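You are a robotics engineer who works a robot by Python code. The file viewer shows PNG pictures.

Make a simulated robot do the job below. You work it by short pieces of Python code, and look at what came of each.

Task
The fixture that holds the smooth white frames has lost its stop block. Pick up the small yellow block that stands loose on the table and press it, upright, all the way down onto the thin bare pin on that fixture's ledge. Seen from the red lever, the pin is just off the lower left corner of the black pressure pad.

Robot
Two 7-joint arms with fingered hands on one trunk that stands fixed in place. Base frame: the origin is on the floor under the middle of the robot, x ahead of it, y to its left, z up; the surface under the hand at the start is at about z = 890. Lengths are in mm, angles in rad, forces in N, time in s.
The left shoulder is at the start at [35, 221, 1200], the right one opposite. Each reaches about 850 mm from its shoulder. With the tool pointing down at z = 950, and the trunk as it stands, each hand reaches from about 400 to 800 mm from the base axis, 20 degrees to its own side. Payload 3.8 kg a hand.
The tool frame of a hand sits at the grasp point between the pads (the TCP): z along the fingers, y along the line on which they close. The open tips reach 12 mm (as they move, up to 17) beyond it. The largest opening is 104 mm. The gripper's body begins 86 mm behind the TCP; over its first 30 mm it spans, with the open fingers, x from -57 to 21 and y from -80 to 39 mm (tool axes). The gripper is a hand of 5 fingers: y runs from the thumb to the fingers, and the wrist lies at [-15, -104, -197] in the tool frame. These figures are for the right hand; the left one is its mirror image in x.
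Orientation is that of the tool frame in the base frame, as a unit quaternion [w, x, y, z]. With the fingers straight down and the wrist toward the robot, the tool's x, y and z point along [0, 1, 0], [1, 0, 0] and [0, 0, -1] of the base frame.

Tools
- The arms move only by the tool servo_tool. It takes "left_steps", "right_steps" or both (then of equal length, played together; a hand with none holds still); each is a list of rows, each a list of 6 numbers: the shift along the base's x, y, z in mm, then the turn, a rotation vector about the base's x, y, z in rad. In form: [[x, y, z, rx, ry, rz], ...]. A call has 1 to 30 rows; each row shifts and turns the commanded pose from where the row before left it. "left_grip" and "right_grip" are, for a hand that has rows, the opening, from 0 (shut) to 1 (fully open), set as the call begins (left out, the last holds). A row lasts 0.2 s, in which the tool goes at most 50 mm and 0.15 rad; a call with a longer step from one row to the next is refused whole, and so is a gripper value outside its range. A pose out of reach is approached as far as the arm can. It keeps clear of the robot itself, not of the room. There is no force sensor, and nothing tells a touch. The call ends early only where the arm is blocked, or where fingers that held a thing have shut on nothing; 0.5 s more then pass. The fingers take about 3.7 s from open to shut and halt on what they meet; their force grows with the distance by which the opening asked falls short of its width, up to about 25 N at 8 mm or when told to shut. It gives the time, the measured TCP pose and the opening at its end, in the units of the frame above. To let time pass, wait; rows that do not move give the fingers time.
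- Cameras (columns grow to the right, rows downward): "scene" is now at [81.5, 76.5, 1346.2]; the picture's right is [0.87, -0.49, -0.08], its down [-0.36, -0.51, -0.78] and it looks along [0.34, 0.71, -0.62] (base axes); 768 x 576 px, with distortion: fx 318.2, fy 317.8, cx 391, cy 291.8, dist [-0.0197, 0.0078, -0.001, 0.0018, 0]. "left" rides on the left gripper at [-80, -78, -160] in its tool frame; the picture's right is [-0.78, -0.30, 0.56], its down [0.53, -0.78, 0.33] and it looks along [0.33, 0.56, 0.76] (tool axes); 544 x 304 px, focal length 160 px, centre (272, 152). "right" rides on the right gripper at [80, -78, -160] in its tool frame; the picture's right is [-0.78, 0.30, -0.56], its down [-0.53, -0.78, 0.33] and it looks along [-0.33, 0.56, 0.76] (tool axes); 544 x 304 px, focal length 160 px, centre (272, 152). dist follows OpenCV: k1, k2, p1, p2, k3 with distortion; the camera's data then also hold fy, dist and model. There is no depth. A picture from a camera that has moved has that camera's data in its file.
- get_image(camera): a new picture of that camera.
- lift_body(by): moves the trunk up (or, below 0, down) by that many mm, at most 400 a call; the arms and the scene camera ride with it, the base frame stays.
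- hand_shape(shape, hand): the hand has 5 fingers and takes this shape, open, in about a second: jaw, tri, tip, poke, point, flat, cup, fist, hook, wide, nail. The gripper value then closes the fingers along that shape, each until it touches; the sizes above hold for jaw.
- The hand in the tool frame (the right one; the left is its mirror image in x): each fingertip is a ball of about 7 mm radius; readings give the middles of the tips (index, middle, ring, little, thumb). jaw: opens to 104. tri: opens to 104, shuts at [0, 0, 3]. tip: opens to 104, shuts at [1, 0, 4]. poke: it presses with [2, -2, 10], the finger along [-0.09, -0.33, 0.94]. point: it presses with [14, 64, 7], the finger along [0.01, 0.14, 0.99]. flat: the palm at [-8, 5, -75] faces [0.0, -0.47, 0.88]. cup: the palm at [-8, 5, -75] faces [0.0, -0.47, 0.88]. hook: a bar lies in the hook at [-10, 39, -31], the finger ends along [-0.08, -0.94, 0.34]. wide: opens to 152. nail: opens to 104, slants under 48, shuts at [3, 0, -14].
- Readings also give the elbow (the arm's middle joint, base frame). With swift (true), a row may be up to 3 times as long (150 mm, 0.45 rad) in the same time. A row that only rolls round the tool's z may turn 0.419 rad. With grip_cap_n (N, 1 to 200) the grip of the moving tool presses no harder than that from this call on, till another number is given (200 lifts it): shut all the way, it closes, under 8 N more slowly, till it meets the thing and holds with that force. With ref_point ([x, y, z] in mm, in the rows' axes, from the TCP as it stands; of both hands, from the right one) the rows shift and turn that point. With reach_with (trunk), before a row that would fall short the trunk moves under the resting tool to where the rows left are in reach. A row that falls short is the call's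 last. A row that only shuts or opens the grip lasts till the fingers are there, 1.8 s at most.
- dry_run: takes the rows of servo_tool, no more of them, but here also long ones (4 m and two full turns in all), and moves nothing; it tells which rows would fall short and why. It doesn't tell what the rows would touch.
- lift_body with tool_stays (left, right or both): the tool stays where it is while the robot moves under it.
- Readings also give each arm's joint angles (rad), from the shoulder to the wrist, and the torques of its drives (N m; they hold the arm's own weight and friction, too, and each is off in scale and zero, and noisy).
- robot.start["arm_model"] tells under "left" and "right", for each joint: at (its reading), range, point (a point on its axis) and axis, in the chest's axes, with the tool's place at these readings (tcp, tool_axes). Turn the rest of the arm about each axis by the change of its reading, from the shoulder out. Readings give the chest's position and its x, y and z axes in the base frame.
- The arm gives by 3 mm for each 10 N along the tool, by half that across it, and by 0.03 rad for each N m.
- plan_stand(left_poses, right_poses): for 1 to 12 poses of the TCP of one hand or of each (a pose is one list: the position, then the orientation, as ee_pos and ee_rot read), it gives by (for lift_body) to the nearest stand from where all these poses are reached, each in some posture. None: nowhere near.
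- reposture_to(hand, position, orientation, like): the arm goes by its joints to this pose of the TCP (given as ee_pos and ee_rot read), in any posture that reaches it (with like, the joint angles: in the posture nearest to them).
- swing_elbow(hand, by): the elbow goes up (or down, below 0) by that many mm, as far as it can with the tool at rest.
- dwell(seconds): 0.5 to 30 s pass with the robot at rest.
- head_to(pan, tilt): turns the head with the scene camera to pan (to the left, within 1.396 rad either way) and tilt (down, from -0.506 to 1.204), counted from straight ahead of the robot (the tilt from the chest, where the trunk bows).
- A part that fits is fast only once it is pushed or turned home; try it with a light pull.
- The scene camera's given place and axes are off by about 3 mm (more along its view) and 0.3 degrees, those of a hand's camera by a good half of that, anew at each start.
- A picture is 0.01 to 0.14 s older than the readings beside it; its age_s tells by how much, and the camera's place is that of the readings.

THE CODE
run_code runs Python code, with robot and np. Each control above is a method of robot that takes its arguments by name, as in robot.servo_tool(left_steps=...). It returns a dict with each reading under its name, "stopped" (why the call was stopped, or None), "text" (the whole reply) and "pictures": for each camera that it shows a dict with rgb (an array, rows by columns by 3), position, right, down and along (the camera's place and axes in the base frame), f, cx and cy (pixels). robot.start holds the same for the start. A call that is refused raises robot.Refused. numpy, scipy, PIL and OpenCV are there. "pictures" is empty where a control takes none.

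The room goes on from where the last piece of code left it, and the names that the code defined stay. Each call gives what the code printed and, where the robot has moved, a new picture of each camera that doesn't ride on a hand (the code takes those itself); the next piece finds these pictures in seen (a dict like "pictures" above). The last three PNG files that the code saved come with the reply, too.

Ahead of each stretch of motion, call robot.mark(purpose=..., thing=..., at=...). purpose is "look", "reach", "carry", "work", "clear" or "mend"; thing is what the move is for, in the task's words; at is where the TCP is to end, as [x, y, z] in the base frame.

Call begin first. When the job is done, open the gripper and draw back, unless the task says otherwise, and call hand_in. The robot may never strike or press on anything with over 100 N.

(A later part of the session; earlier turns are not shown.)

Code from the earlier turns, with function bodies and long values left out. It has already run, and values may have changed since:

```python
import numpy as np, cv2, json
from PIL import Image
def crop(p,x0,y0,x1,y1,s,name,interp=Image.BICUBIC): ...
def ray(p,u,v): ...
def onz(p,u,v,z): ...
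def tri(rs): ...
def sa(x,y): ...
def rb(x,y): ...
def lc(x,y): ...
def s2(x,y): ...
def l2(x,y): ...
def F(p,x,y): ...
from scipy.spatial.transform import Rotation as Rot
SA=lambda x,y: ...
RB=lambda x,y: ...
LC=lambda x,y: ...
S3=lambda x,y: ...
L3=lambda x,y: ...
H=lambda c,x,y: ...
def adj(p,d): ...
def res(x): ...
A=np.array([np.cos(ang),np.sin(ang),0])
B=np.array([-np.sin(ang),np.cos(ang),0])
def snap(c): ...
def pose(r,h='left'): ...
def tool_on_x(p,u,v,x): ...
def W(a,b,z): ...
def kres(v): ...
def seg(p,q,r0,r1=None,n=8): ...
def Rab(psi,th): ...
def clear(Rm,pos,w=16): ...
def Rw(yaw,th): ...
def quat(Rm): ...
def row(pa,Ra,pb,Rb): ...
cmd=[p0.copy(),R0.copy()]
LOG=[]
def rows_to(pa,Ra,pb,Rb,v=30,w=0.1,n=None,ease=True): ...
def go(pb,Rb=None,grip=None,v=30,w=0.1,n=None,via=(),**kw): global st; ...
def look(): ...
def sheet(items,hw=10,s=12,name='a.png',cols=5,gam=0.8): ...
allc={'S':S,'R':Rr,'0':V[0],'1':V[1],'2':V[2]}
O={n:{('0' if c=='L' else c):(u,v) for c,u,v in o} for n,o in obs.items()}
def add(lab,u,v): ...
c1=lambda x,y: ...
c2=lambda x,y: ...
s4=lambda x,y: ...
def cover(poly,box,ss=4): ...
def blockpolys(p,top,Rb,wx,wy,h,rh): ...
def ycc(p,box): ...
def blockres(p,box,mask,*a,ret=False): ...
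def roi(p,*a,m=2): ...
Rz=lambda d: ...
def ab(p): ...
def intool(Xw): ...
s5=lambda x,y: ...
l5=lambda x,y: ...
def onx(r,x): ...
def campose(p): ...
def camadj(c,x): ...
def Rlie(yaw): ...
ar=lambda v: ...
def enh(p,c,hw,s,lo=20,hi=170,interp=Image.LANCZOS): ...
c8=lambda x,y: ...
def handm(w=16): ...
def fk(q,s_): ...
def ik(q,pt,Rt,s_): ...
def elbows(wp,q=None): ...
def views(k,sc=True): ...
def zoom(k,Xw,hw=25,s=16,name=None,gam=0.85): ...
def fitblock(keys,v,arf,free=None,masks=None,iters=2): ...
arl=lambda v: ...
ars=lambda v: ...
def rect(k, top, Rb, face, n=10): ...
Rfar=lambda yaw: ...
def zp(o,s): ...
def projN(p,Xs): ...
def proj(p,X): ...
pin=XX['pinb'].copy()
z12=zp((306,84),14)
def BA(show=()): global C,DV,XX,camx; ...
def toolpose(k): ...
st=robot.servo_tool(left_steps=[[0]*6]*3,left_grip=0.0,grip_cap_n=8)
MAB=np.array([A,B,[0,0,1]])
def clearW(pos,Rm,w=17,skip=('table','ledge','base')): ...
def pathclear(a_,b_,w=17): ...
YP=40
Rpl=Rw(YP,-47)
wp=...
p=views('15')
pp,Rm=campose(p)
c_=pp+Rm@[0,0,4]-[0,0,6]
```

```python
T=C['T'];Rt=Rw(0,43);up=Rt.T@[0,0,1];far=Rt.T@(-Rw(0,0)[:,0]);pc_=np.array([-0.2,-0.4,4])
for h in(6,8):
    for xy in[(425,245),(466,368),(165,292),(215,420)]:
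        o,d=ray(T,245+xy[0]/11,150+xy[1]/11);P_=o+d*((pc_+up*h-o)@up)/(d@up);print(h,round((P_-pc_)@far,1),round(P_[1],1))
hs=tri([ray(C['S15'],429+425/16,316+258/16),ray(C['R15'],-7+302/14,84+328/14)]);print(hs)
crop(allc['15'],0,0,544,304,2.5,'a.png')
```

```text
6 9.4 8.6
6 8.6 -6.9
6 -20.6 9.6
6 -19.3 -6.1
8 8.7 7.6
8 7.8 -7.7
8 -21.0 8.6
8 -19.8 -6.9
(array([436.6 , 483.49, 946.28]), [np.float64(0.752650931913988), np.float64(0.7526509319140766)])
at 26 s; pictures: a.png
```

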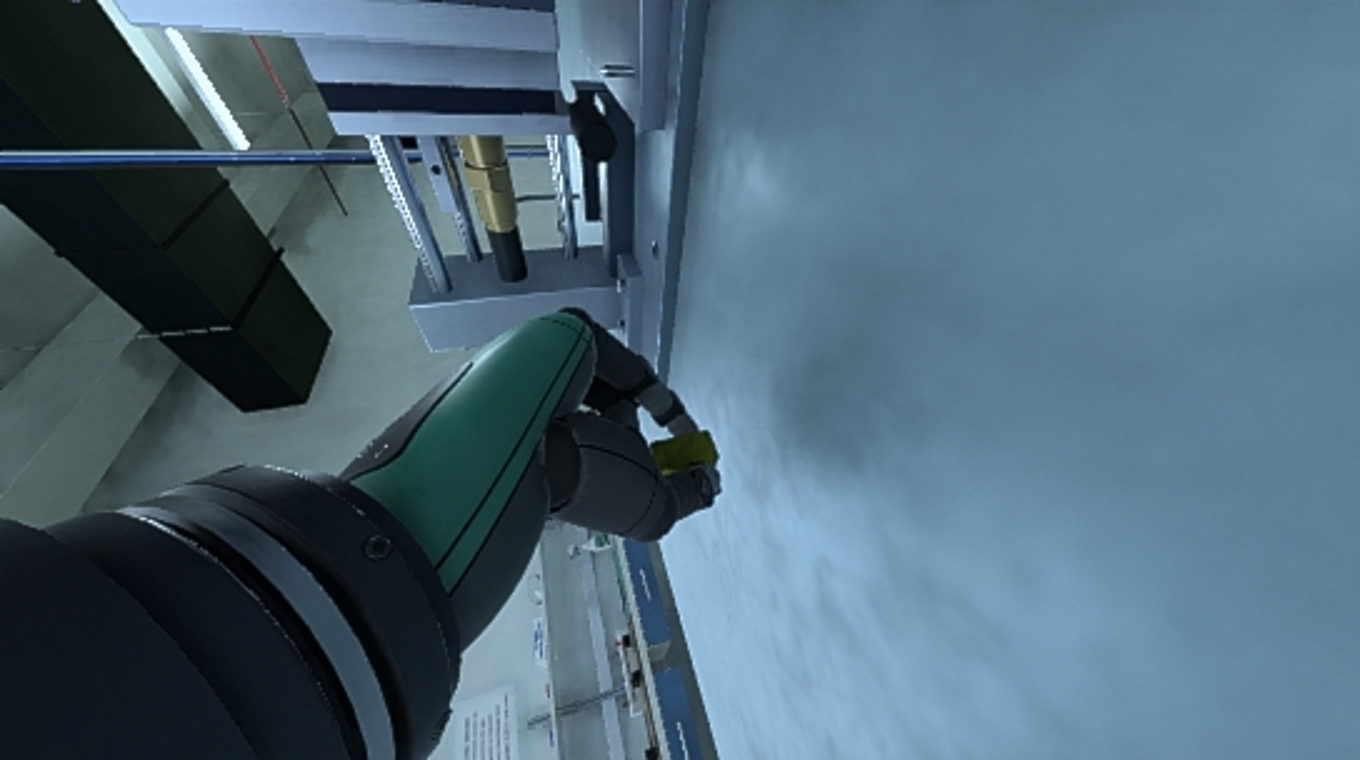

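```python
robot.mark(purpose="mend",thing="small yellow block",at=[440,485,903])
go([440,485,903.0],Rpl,v=8)
p=views('16')
Image.fromarray(np.hstack([np.array(crop(allc[k],250,150,310,210,11,None)) for k in('15','16')])).save('a.png')
zoom('15',XX['pinb'],35,14,'b.png',0.75);zoom('16',XX['pinb'],35,14,'c.png',0.75)
```

```text
stopped None t 26.7 pos [440.5 484.7 903.4] err [ 0.5 -0.3  0.4] roterr deg [-0.05  0.15 -0.39] w 12.9
 tips [0.4, 13.4, 4.7] [-0.9, -14.2, 3.2] q [0.349, 0.564, -0.396, 1.37, -0.351, -1.634, 0.614] tau [9.52, 6.99, 5.31, 5.05, -1.1, 0.07, 0.24] elbow [123.2, 365.5, 1088.6] chest [-26.4, 0.7, 1320.5]
cam-derived pos [438.67 485.04 902.18] err [-1.33  0.04 -0.82] pinch [437.02 487.   899.79]
15 origin 218 -7 scale 14
16 origin 200 -8 scale 14
at 27 s; pictures: scene, a.png, b.png, c.png
```

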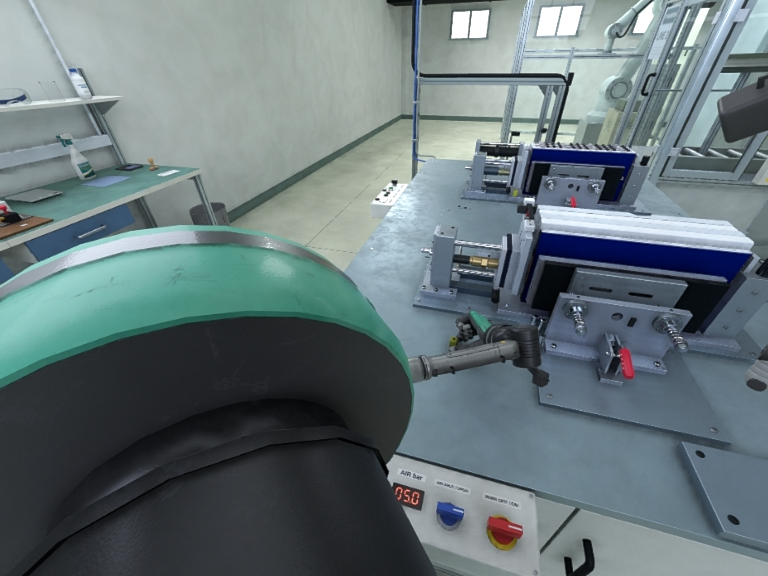

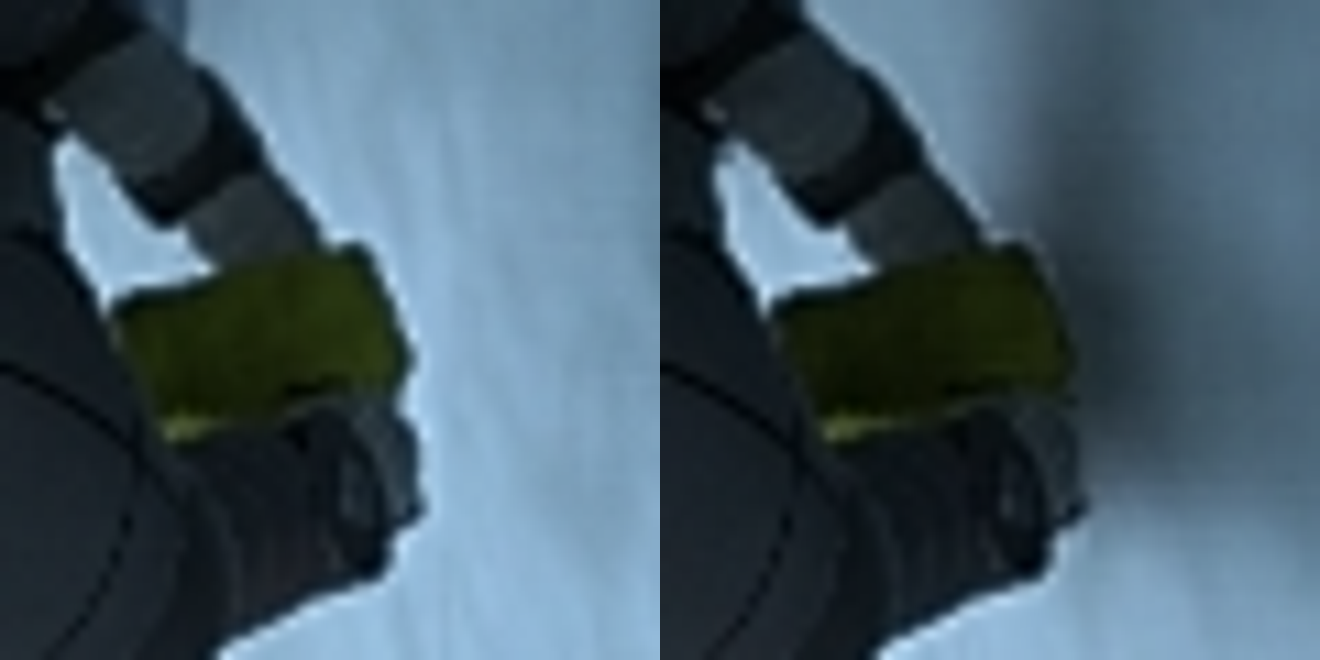

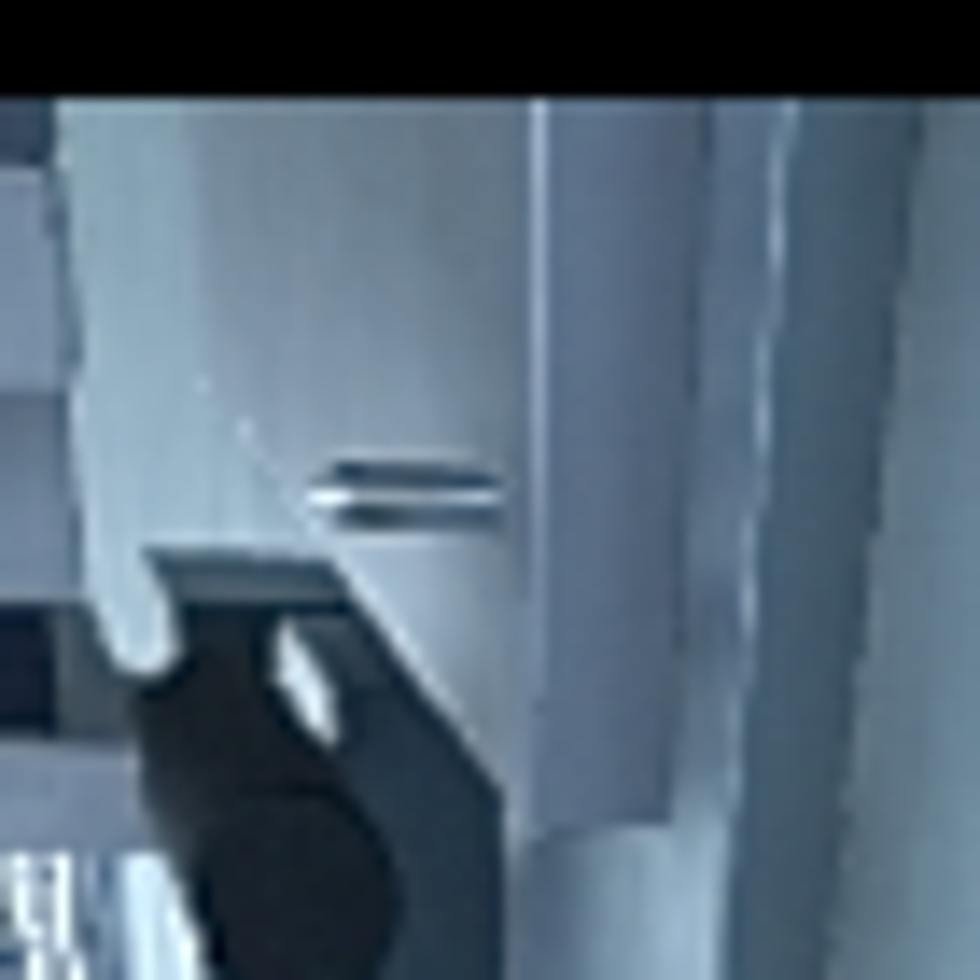

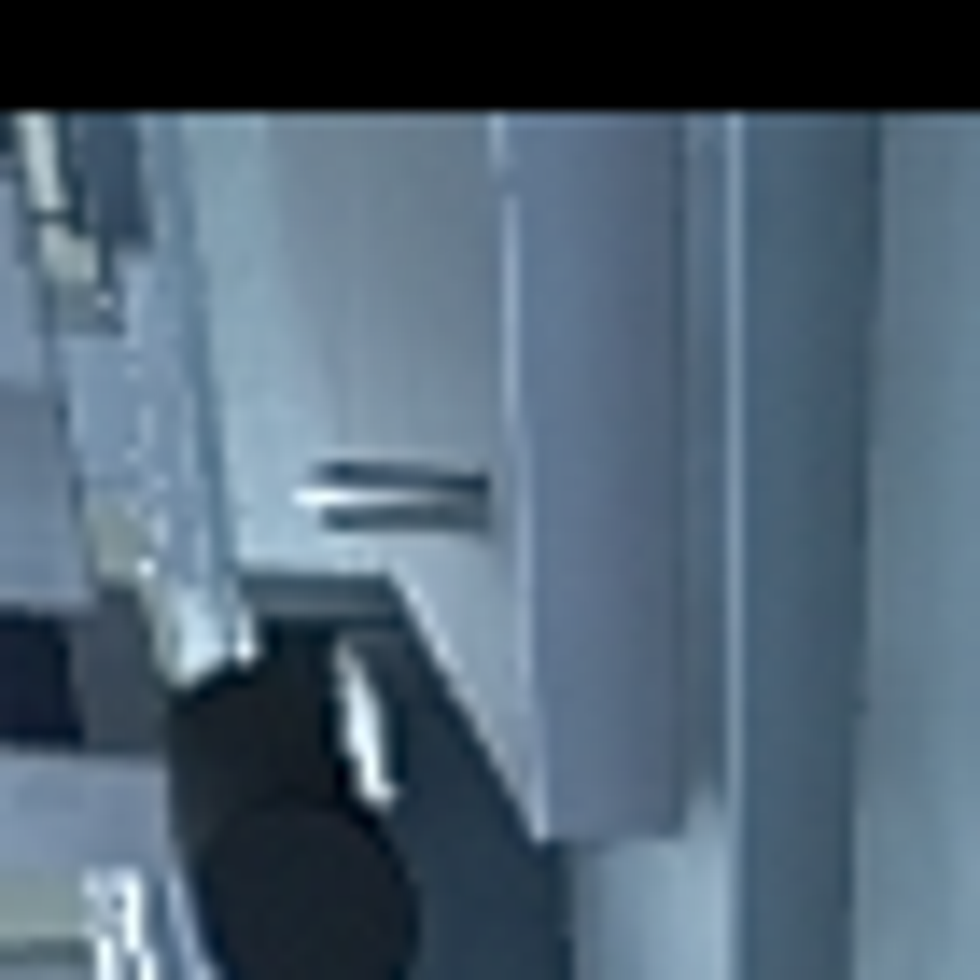

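```python
z15=zp((218,-7),14);z16=zp((200,-8),14)
for n,xy in dict(pinb=(497,497),pint=(305,496),ledge=(520,828),ledgeb=(668,828),pushb=(60,395),darkb=(57,735)).items(): add(n+':15',*z15(*xy))
for n,xy in dict(pinb=(488,498),pint=(293,496),ledge=(532,842),ledgeb=(680,840),pushb=(55,385),darkb=(80,745)).items(): add(n+':16',*z16(*xy))
for k in('S','R','1','2','8'): O['pinb'].pop(k,None);O['pint'].pop(k,None)
for n in('lA','lB','lC','lD'): O[n].pop('12',None)
BA(['hole','pinb','pint','ledge','ledgeb','knob','pushb','darkb','bscr'])
def onb(k,uv,b):
    o,d=ray(C[k],*uv);t=(b-(o-pin)@B)/(d@B);return ab(o+t*d)
e=ab(onz(C['12'],*z12(250,692),XX['bscr'][2]));print(e,ab(onz(C['12'],*z12(810,905),XX['bscr'][2])))
print(onb('16',z16(735,500),e[1]),onb('16',z16(866,500),e[1]),onb('15',z15(757,500),e[1]),onb('15',z15(880,500),e[1]))
pp,Rm=toolpose('16');print('foot',pp+Rm@(pc_+8.7*far))
```

```text
80.4 263
[[-0.49  2.26 -1.14 -0.    0.15  0.38]
 [ 0.27 -1.1  -0.79  0.04 -0.16  0.03]
 [-0.67 -0.44 -2.13  0.01 -0.04 -0.1 ]]
pinb [638.18 515.55 916.9 ] [  0.37   1.25 916.9 ] sd [1.09 0.95 0.77] {'11': 0.5, '9': 0.4, '12': 0.6, '15': 0.6, '16': 0.5}
pint [638.14 515.57 934.03] [  0.33   1.24 934.03] sd [1.09 0.95 0.72] {'11': 0.5, '9': 0.4, '12': 0.6, '15': 0.3, '16': 0.4}
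ledge [611.95 521.73 916.62] [-22.79 -12.52 916.62] sd [0.95 0.87 0.73] {'S': 0.3, 'R': 0.9, '1': 0.3, '2': 0.3, '3': 0.5, '8': 0.7, '11': 0.2, '9': 0.1, '12': 0.3, '15': 0.4, '16': 0.4}
ledgeb [612.35 521.66 902.86] [-22.46 -12.29 902.86] sd [0.99 0.97 0.8 ] {'S': 0.4, 'R': 0.4, '1': 0.3, '2': 0.4, '11': 0.3, '9': 1.0, '12': 0.3, '15': 0.6, '16': 0.3}
hole [262.08 458.13 922.36] [-230.28 -301.31  922.36] sd [0.56 0.77 1.27] {'S': 0.0, '0': 0.0, '2': 0.0, '3': 0.0, '4': 0.0}
bscr [560.33 576.12 903.66] [-97.71  -9.25 903.66] sd [0.89 0.94 0.97] {'S': 0.1, '1': 0.1, '2': 0.2, '8': 0.2, '3': 0.4, '9': 0.1, '11': 0.2, 'R10': 0.1, 'S10': 0.1, '12': 0.1}
knob [610.84 535.64 938.84] [-33.25  -3.29 938.84] sd [1.86 1.45 1.49] {'1': 0.3, '2': 0.2, 'S': 0.2, '8': 0.2, '11': 0.3, '9': 0.1, '12': 0.2}
pushb [651.1  522.5  953.61] [  4.84  15.24 953.61] sd [1.15 0.93 0.7 ] {'1': 0.4, '2': 0.3, 'S': 0.3, '8': 0.2, '11': 0.3, '9': 0.3, '12': 0.6, '15': 0.6, '16': 0.5}
darkb [641.68 558.7  956.96] [-27.08  34.73 956.96] sd [1.13 1.07 0.73] {'1': 0.8, '2': 0.9, 'S': 0.7, '8': 0.2, '11': 0.1, '9': 0.4, '15': 0.4, '16': 0.5}
[-18.29 -31.48 903.66] [ 46.21 -32.74 903.66]
[  6.81 -31.48 901.93] [  7.26 -31.48 890.83] [  7.17 -31.48 901.84] [  7.61 -31.48 890.78]
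foot [437.24 486.43 890.66]
at 27 s; pictures: none, as the robot has not moved
```

```python
pin=XX['pinb'].copy()
go(cmd[0]+[0,0,-0.4],grip=0.42,n=4)
p=views('17')
Image.fromarray(np.hstack([np.array(crop(allc[k],250,150,310,210,11,None)) for k in('16','17')])).save('a.png')
zoom('S17',[437,486,915],25,16,'b.png')
```

```text
stopped None t 29.1 pos [440.6 484.8 903.7] err [ 0.6 -0.2  1.1] roterr deg [-0.05  0.04 -0.31] w 42.2
 tips [-0.3, 28.5, 3.5] [-0.4, -30.1, 2.5] q [0.349, 0.565, -0.396, 1.372, -0.351, -1.634, 0.614] tau [10.36, 6.77, 4.69, 4.86, -1.04, -0.04, 0.13] elbow [123.2, 365.5, 1088.6] chest [-26.4, 0.7, 1320.5]
cam-derived pos [438.81 485.05 902.57] err [-1.19  0.05 -0.03] pinch [437.17 487.01 900.18]
S17 origin 429 317 scale 16
at 29 s; pictures: scene, a.png, b.png
```

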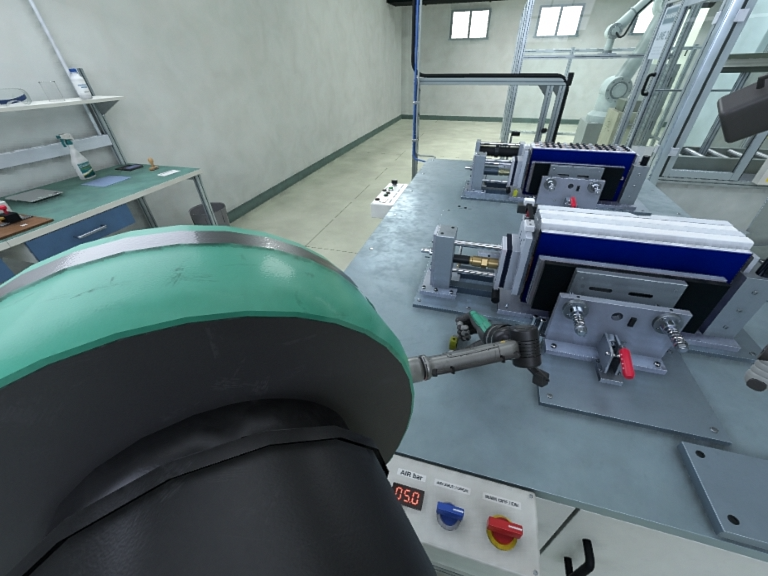

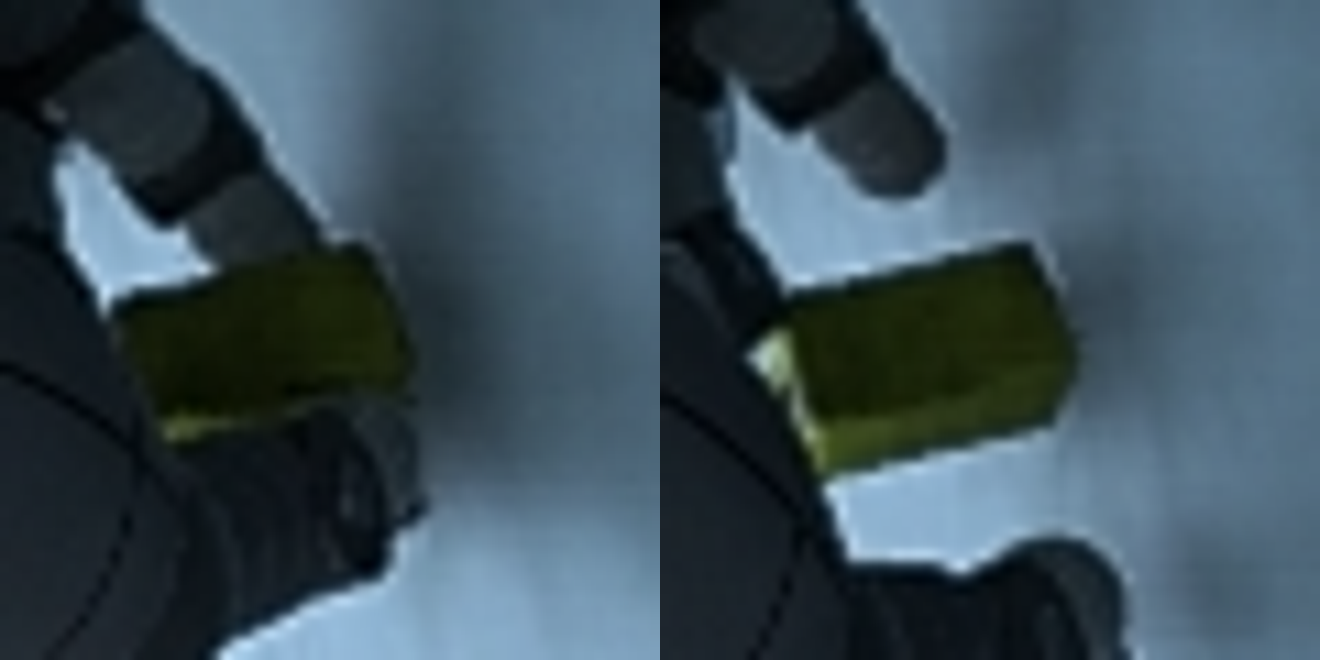

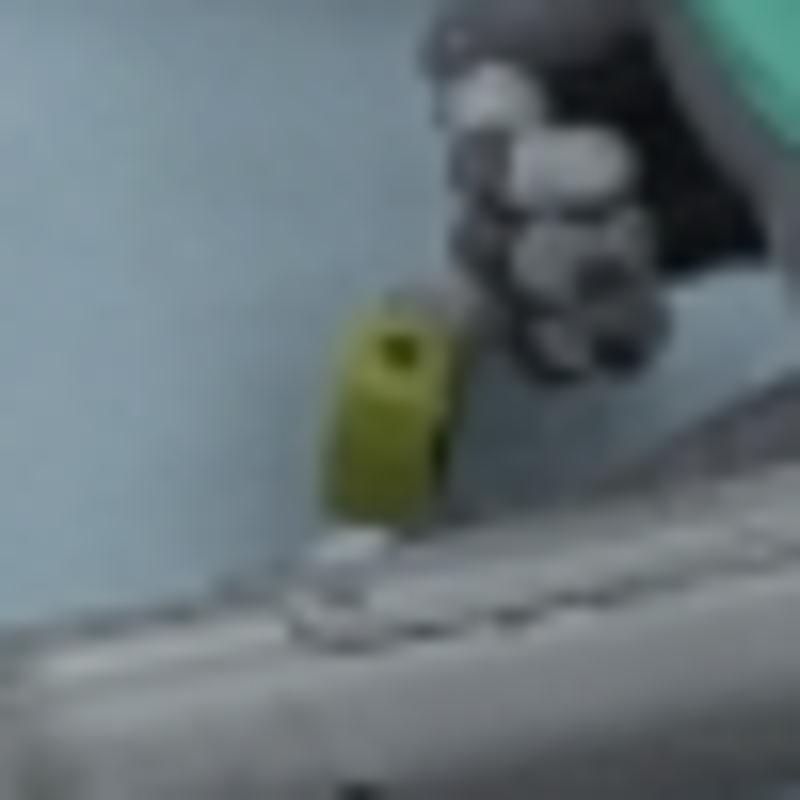

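```python
TH=18;Rg=Rw(YP,TH)
gp=np.array([436.5,487,914.0])
robot.mark(purpose="reach",thing="small yellow block",at=[float(x) for x in gp-Rg@[0,0,4]])
go(gp-Rg@[0,0,4],Rg,w=0.13,via=[(cmd[0]+[0.5,-0.5,12],Rw(YP,-41))])
p=views('18')
crop(p,250,150,310,220,14,'b.png');zoom('S18',[437,486,915],25,16,'a.png');zoom('R18',[437,486,915],25,16,'c.png')
```

```text
stopped None t 31.4 pos [435.5 486.3 917.8] err [-0.21 -1.65 -0.  ] roterr deg [-0.09 -0.24 -0.05] w 42.2
 tips [-0.3, 28.5, 3.5] [-0.4, -30.1, 2.5] q [-0.201, 0.576, 0.38, 1.738, 0.552, -1.0, 0.599] tau [4.61, 10.16, 5.93, 6.06, -0.22, 0.92, 0.06] elbow [-11.6, 389.1, 1082.1] chest [-26.5, 0.9, 1320.1]
cam-derived pos [436.04 487.9  917.99] err [ 0.34 -0.05  0.18] pinch [436.75 487.06 914.66]
S18 origin 429 316 scale 16
R18 origin 1 90 scale 16
at 31 s; pictures: scene, b.png, a.png, c.png
```

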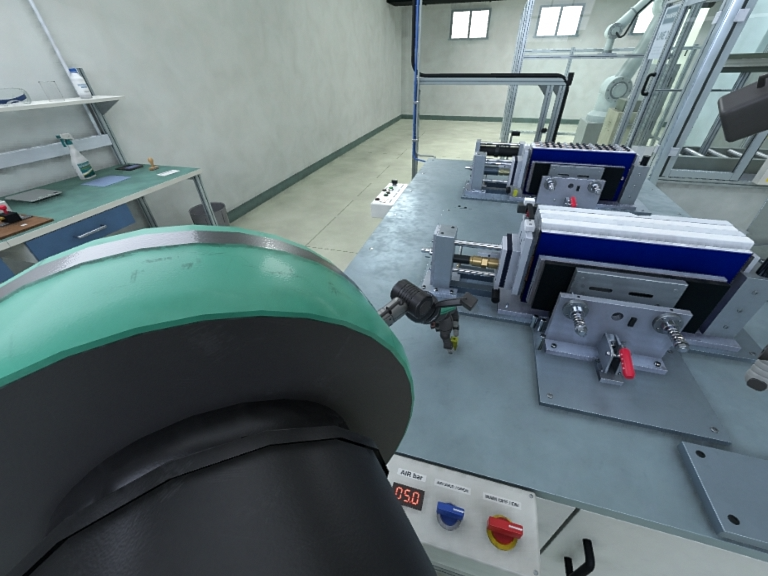

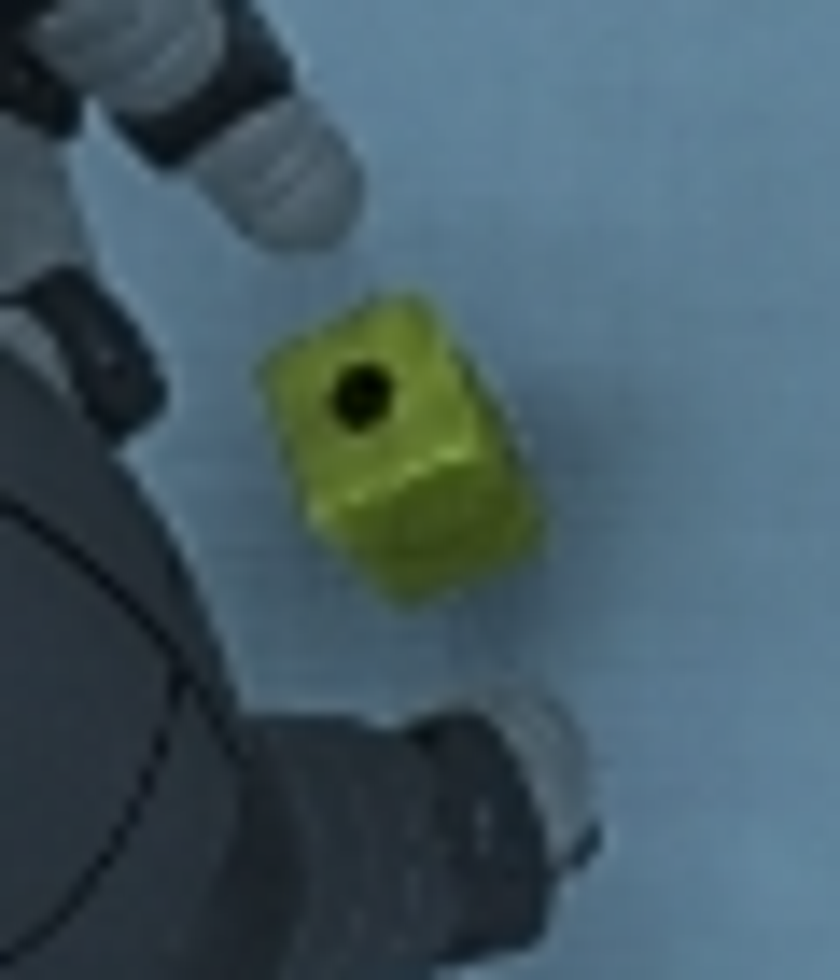

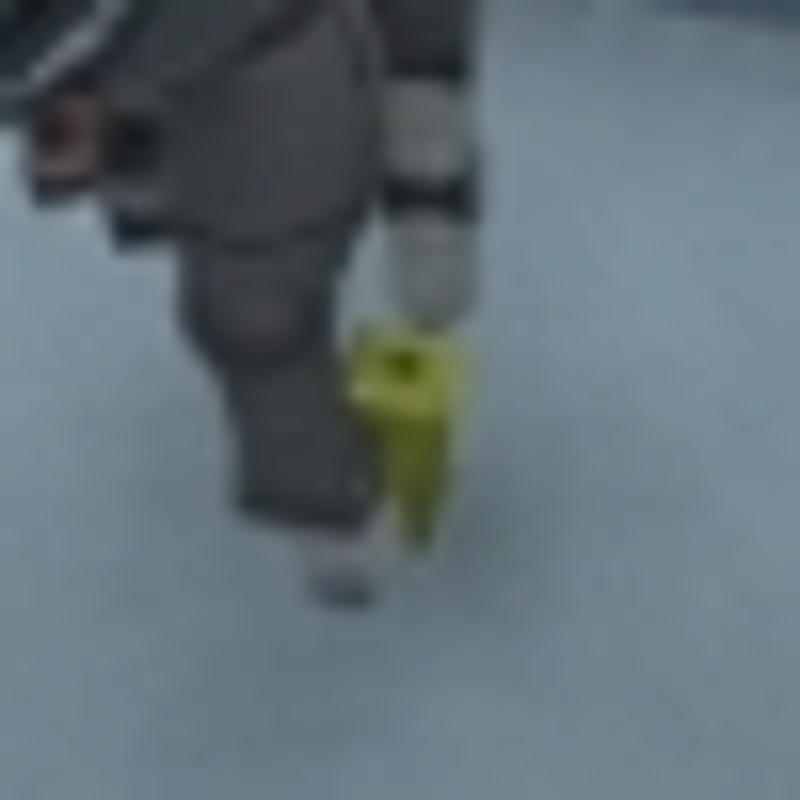

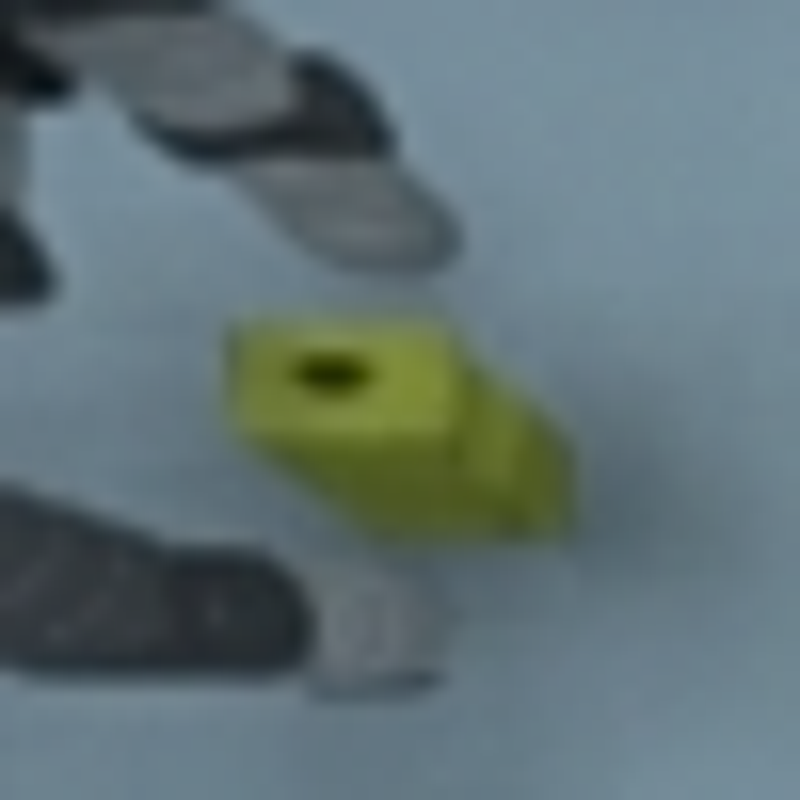

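```python
def avg(cam,n=8):
    a=np.array([robot.get_image(camera=cam)['pictures'][cam]['rgb'] for _ in range(n)]).astype(float);print('grain',a.std(0).mean().round(2));return a.mean(0).round().astype(np.uint8)
allc['18']['rgb']=avg('left');C['18']['rgb']=allc['18']['rgb']
allc['R18']['rgb']=avg('right');C['R18']['rgb']=allc['R18']['rgb']
def holefit(k,uv):
    g=cv2.cvtColor(allc[k]['rgb'],cv2.COLOR_RGB2GRAY).astype(float);gy,gx=np.mgrid[:g.shape[0],:g.shape[1]]+.5
    for _ in range(3):
        r=np.hypot(gx-uv[0],gy-uv[1]);bgv=np.median(g[(r>3.2)&(r<4.8)]);w=np.clip(1-g/(bgv*.85),0,1)*(r<3.6);uv=(np.sum(w*gx)/w.sum(),np.sum(w*gy)/w.sum())
    return np.array(uv),w.sum(),g[r<1.2].mean()/bgv
def recttop(k,uv,yaw,z=921.5,n=12):
    c=onz(C[k],*uv,z);U,Wv=np.meshgrid(np.arange(-10,10,1/n),np.arange(-10,10,1/n))
    q=projN(C[k],c+np.c_[-Wv.ravel(),-U.ravel(),0*U.ravel()]@Rz(yaw).T).reshape(*U.shape,2).astype(np.float32)-.5
    g=cv2.remap(cv2.cvtColor(allc[k]['rgb'],cv2.COLOR_RGB2GRAY).astype(np.float32),q[...,0],q[...,1],cv2.INTER_CUBIC)
    m=np.median(g[3*n:17*n,3*n:17*n]);return np.clip(128+(g/m-1)*400,0,255).astype(np.uint8)
out=[]
for k,uv,yw in[('2',O['hole']['2'],25.5),('3',O['hole']['3'],25.5),('4',O['hole']['4'],25.5),('5',(276.6,180.7),25.5),('18',(275.9,178.4),YP)]:
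    h=holefit(k,uv);print(k,h);out.append(recttop(k,h[0],yw))
out.append(recttop('R18',(1+333/16,90+374/16),YP))
Image.fromarray(np.hstack(out)).save('a.png')
h18=holefit('18',(275.9,178.4))[0];pp,Rm=toolpose('18');ht=onz(C['18'],*h18,921.5);print(ht,Rw(YP,0).T@(ht-pp-Rm@[-0.3,-0.6,3.5]))
v,_=fitblock(['18'],[*ht,YP,16,16,30.5,2.8],ars,[0,1,3]);print(v)
cs4=np.array([onz(C['18'],250+x/14,150+y/14,921.5) for x,y in[(252,365),(415,283),(490,455),(315,530)]]);d=cs4[0]+cs4[1]-cs4[2]-cs4[3];e=cs4[0]+cs4[3]-cs4[1]-cs4[2];print(np.degrees(np.arctan2(d[1],d[0])),np.degrees(np.arctan2(e[1],e[0]))-90,cs4.mean(0))
zoom('R18',[437,486,912],18,22,'c.png');crop(allc['18'],260,165,296,201,22,'b.png')
```

```text
grain 4.99
grain 6.17
2 (array([285.06, 186.48]), np.float64(7.611253196930947), np.float64(0.18719806763285024))
3 (array([274.57, 180.02]), np.float64(11.69818581638263), np.float64(0.14797507788161995))
4 (array([277.4 , 182.27]), np.float64(13.436432637571158), np.float64(0.13548387096774192))
5 (array([276.57, 180.8 ]), np.float64(12.470588235294118), np.float64(0.1775))
18 (array([275.83, 178.38]), np.float64(12.587602783048704), np.float64(0.1096774193548387))
[438.89 488.42 921.5 ] [-0.05  3.11 -6.74]
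[438.72 488.15 921.5   41.61  16.    16.    30.5    2.8 ]
42.43126260544516 42.03279624776266 [438.27 487.67 921.5 ]
R18 origin 9 97 scale 22
at 31 s; pictures: a.png, c.png, b.png
```

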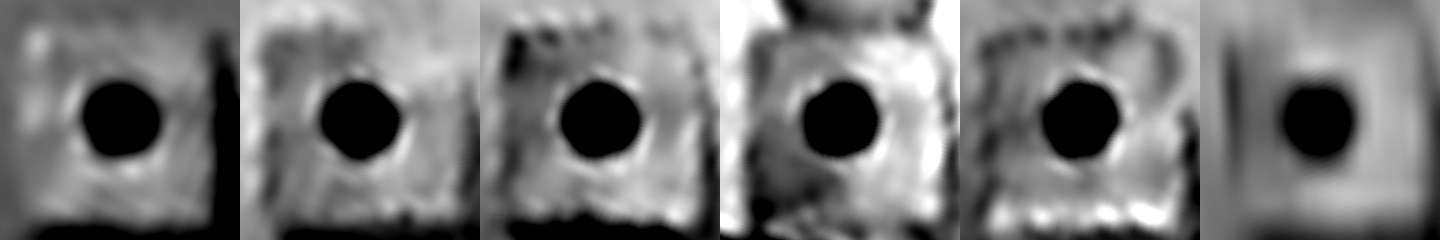

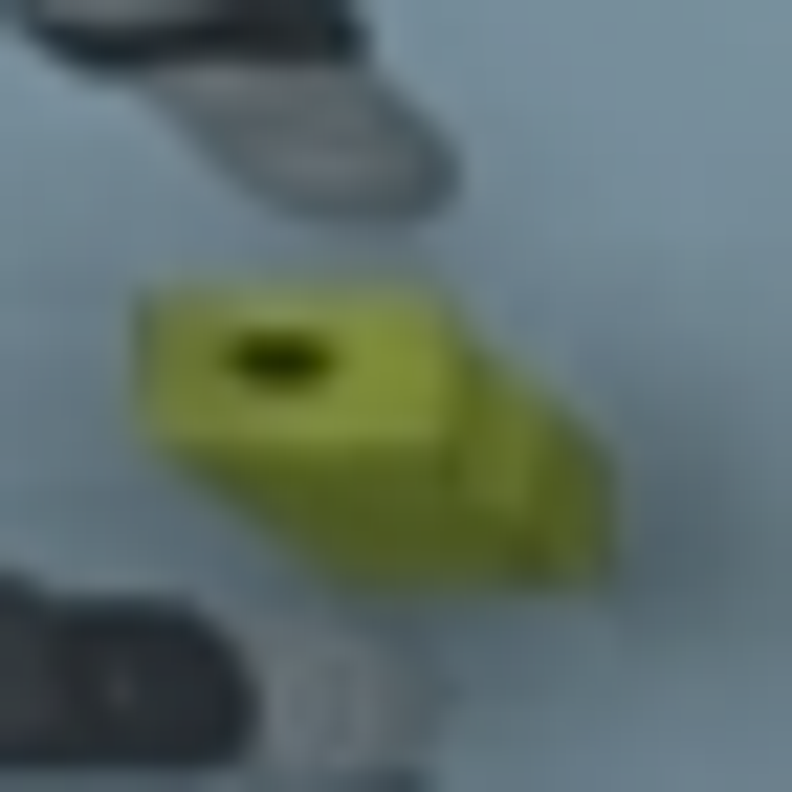

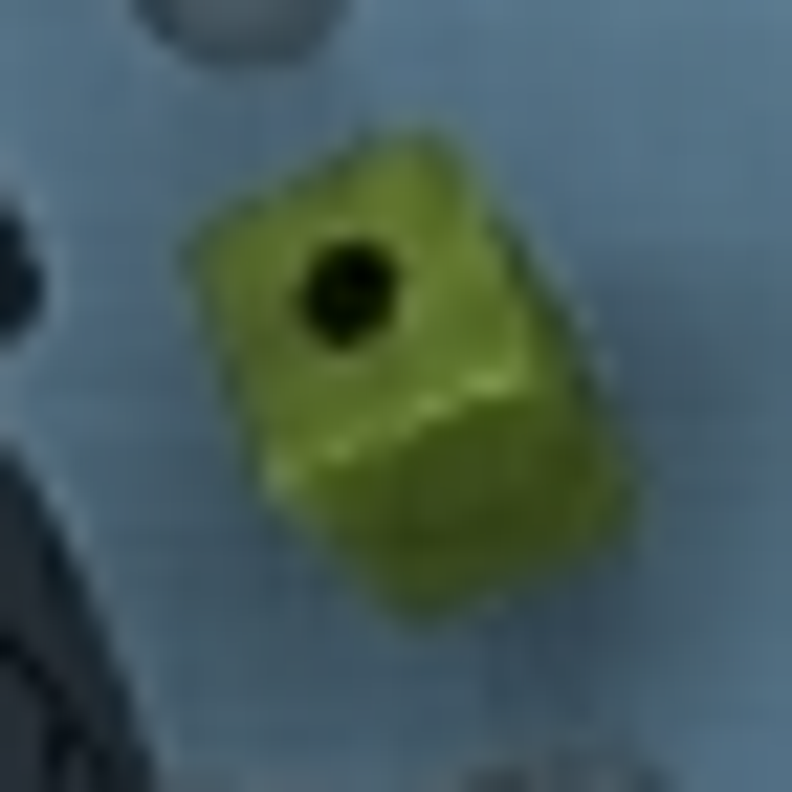

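```python
YP=41.3;Rg=Rw(YP,TH)
go(cmd[0]+2.7*Rg[:,1]+[0,0,-1.8],Rg,n=2)
p=views('19');allc['19']['rgb']=avg('left',4);C['19']['rgb']=allc['19']['rgb']
crop(p,250,150,310,220,14,'b.png')
pp,Rm=toolpose('19');h19=holefit('19',proj(C['19'],ht))[0];ht2=onz(C['19'],*h19,921.5);print(h19,ht2,Rw(YP,0).T@(ht2-pp-Rm@[-0.3,-0.6,3.5]))
zoom('R19',[437,486,915],25,16,'c.png')
```

```text
stopped None t 32.2 pos [438.8 487.2 917. ] err [ 1.07 -2.53  1.  ] roterr deg [-0.06 -0.3  -0.09] w 42.2
 tips [-0.3, 28.5, 3.5] [-0.4, -30.1, 2.5] q [-0.185, 0.567, 0.372, 1.73, 0.52, -1.004, 0.623] tau [5.18, 10.14, 5.19, 5.38, -0.16, 0.91, 0.06] elbow [-8.3, 390.9, 1078.4] chest [-26.3, 0.7, 1320.1]
cam-derived pos [439.07 488.01 916.75] err [ 1.33 -1.72  0.75] pinch [439.79 487.19 913.43]
grain 1.79
[274.86 180.58] [438.69 488.16 921.5 ] [ 1.74  0.41 -7.98]
R19 origin 0 90 scale 16
at 32 s; pictures: scene, b.png, c.png
```

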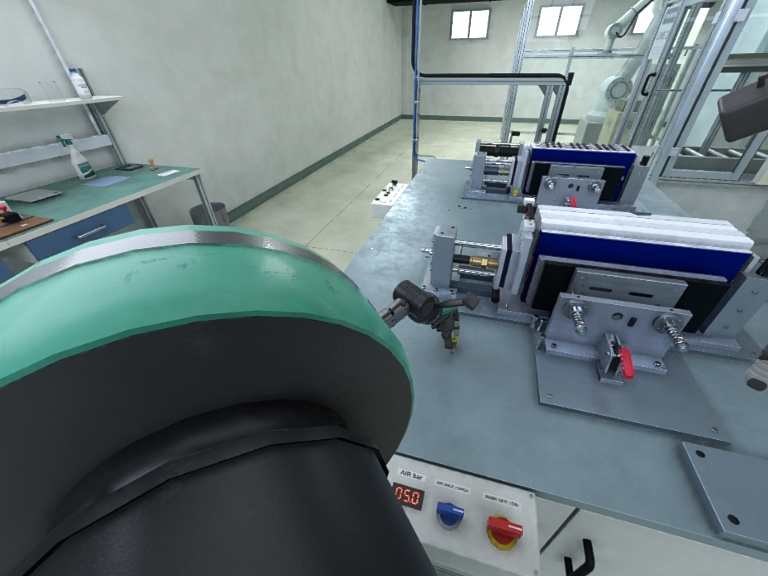

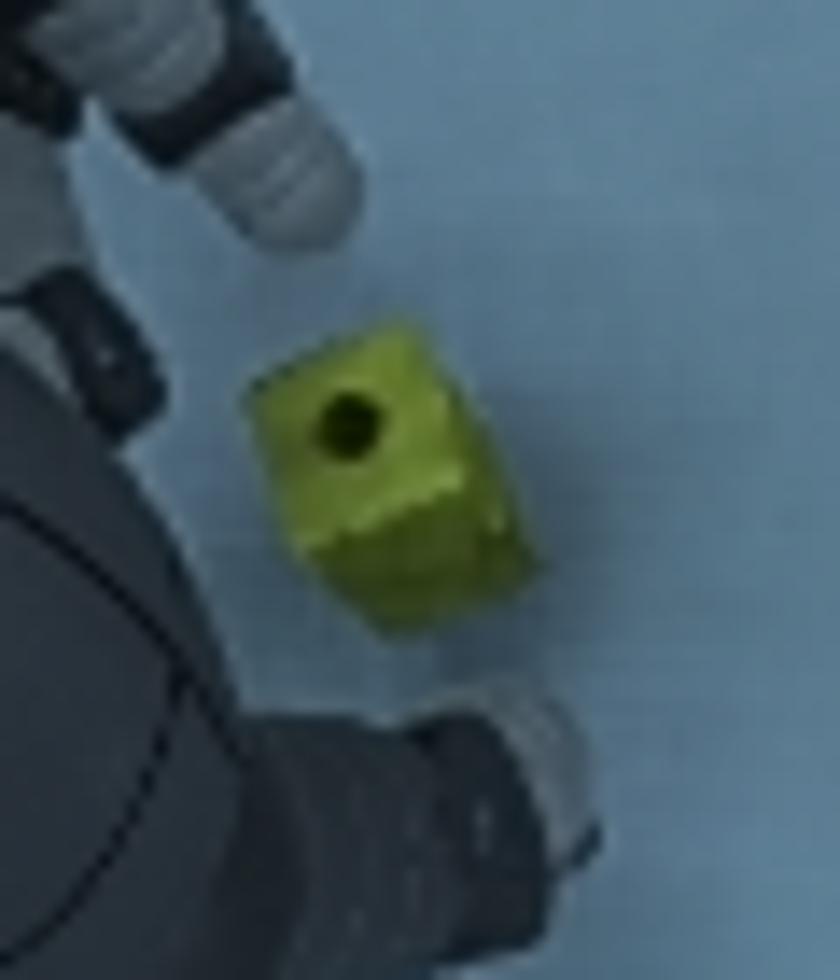

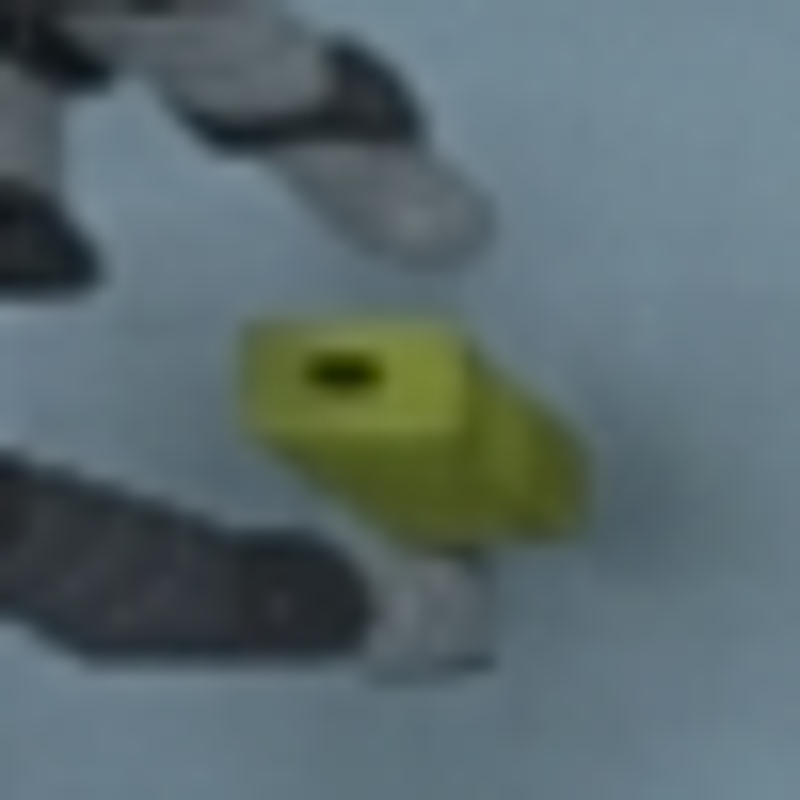

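```python
d=1.4*Rw(YP,0)[:,0]+0.3*Rg[:,1]+[0,0,-0.3]
st=robot.servo_tool(left_steps=[[*map(float,d),0,0,0]]+[[0]*6]*5,left_grip=0.0,grip_cap_n=8);LOG.append(st);cmd[0]=cmd[0]+d
print(st['stopped'],st['time_s'],st['left_grip_width'],st['left_fingertips'],st['left_joint torques'],st['left_joint angles'])
def views(k,sc=True):
    p=look();p['rgb']=avg('left',4);allc[k]=p;C[k]=camadj(k,camx)
    if sc:
        for c,n in(('S','scene'),('R','right')): allc[c+k]=snap(n);C[c+k]=camadj(c+k,camx)
    pp,Rm=campose(p);print('cam-derived pos',pp,'err',pp-cmd[0],'pinch',pp+Rm@[0,0,3.5])
    return p
p=views('20')
crop(p,250,150,310,220,14,'b.png')
pp,Rm=toolpose('20');h20=holefit('20',proj(C['20'],ht2))[0];ht3=onz(C['20'],*h20,921.5);print(h20,ht3,Rw(YP,0).T@(ht3-pp-Rm@[-0.3,-0.6,3.5]))
crop(allc['R20'],0,90,50,140,16,'c.png');print(holefit('R19',(21.5,113.4)),holefit('R20',(21.5,113.4)))
```

```text
None 33.9 11.5 [[-1.0, 11.8, 4.4], [8.6, -2.8, -50.6], [25.5, -7.6, -59.1], [36.1, -8.0, -64.9], [0.5, -14.7, 2.7]] [4.66, 10.05, 5.26, 5.66, -0.15, 0.82, 0.09] [-0.188, 0.567, 0.377, 1.73, 0.525, -1.0, 0.62]
grain 5.49
cam-derived pos [438.1  489.61 916.33] err [ 1.06 -1.36  0.62] pinch [438.82 488.8  913.  ]
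[276.52 180.18] [438.68 487.83 921.5 ] [-0.35 -0.15 -8.41]
(array([ 21.32, 113.37]), np.float64(4.867172675521822), np.float64(0.40860215053763443)) (array([ 21.11, 113.4 ]), np.float64(3.9353961237674246), np.float64(0.5040462427745664))
at 34 s; pictures: scene, b.png, c.png
```

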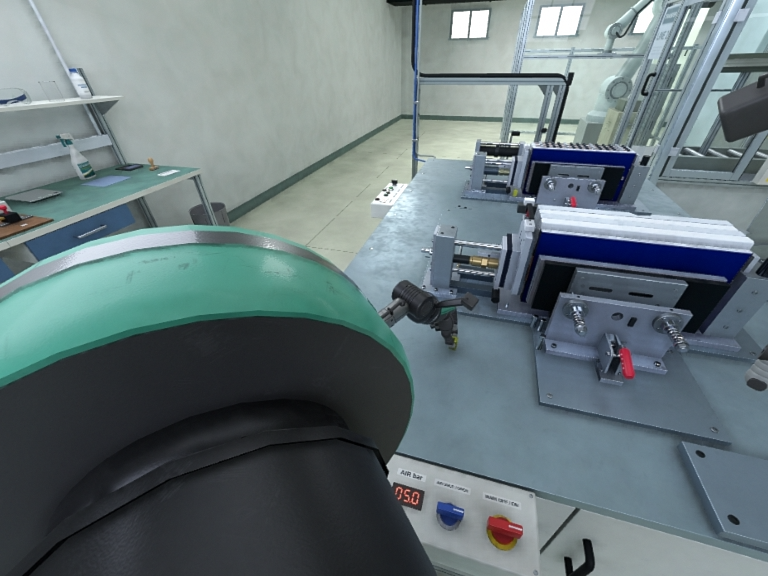

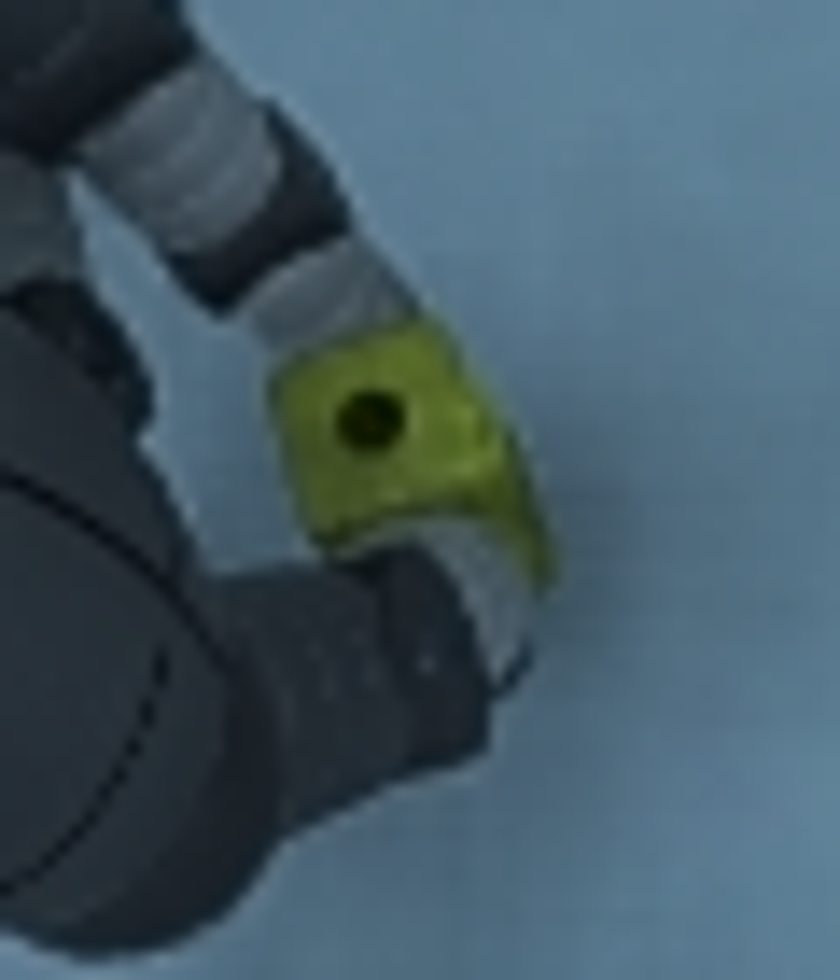

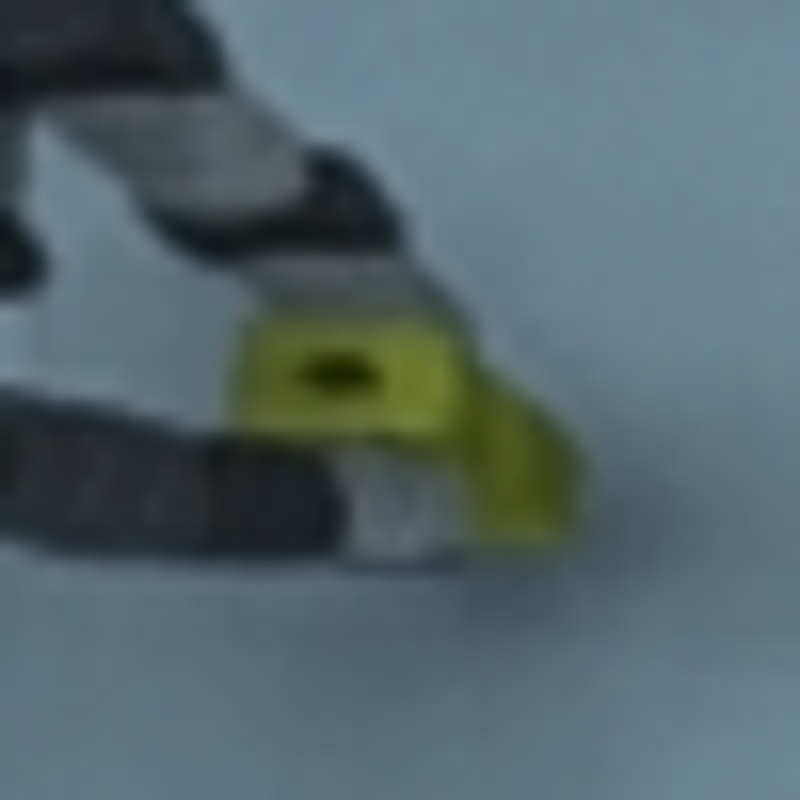

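```python
robot.mark(purpose="carry",thing="small yellow block",at=[638,515,968])
go(cmd[0]+[10,-10,30],v=10)
p=views('21')
Image.fromarray(np.hstack([np.array(crop(allc[k],260,163,296,203,18,None)) for k in('20','21')])).save('b.png')
print(holefit('21',h20))
pp,Rm=toolpose('20');hT=Rm.T@(ht3-pp);upT=Rm.T@[0,0,1];print(hT,upT)
pp,Rm=toolpose('21');allc['R21']['rgb']=avg('right',4);C['R21']['rgb']=allc['R21']['rgb']
im=zoom('R21',pp+Rm@hT-[0,0,10],20,16);im0=zoom('R20',ht3-[0,0,10],20,16)
Image.fromarray(np.hstack([np.array(im0),np.array(im)])).save('c.png')
```

```text
stopped None t 35.4 pos [447.2 480.4 946.7] err [ 0.16 -0.58  1.  ] roterr deg [ 0.05 -0.35 -0.07] w 11.4
 tips [-1.0, 11.8, 4.4] [0.5, -14.7, 2.7] q [-0.154, 0.586, 0.374, 1.789, 0.515, -1.089, 0.66] tau [5.47, 10.75, 5.81, 6.08, -0.06, 0.74, 0.08] elbow [-0.1, 389.9, 1082.4] chest [-26.4, 0.7, 1320.1]
grain 3.18
cam-derived pos [447.23 480.28 946.65] err [ 0.19 -0.69  0.95] pinch [447.95 479.47 943.32]
(array([276.47, 180.16]), np.float64(11.69767441860465), np.float64(0.27674418604651163))
[-3.25 -0.73 -4.38] [-0.31  0.   -0.95]
grain 4.1
R21 origin 8 87 scale 16
R20 origin 6 94 scale 16
at 35 s; pictures: scene, b.png, c.png
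```

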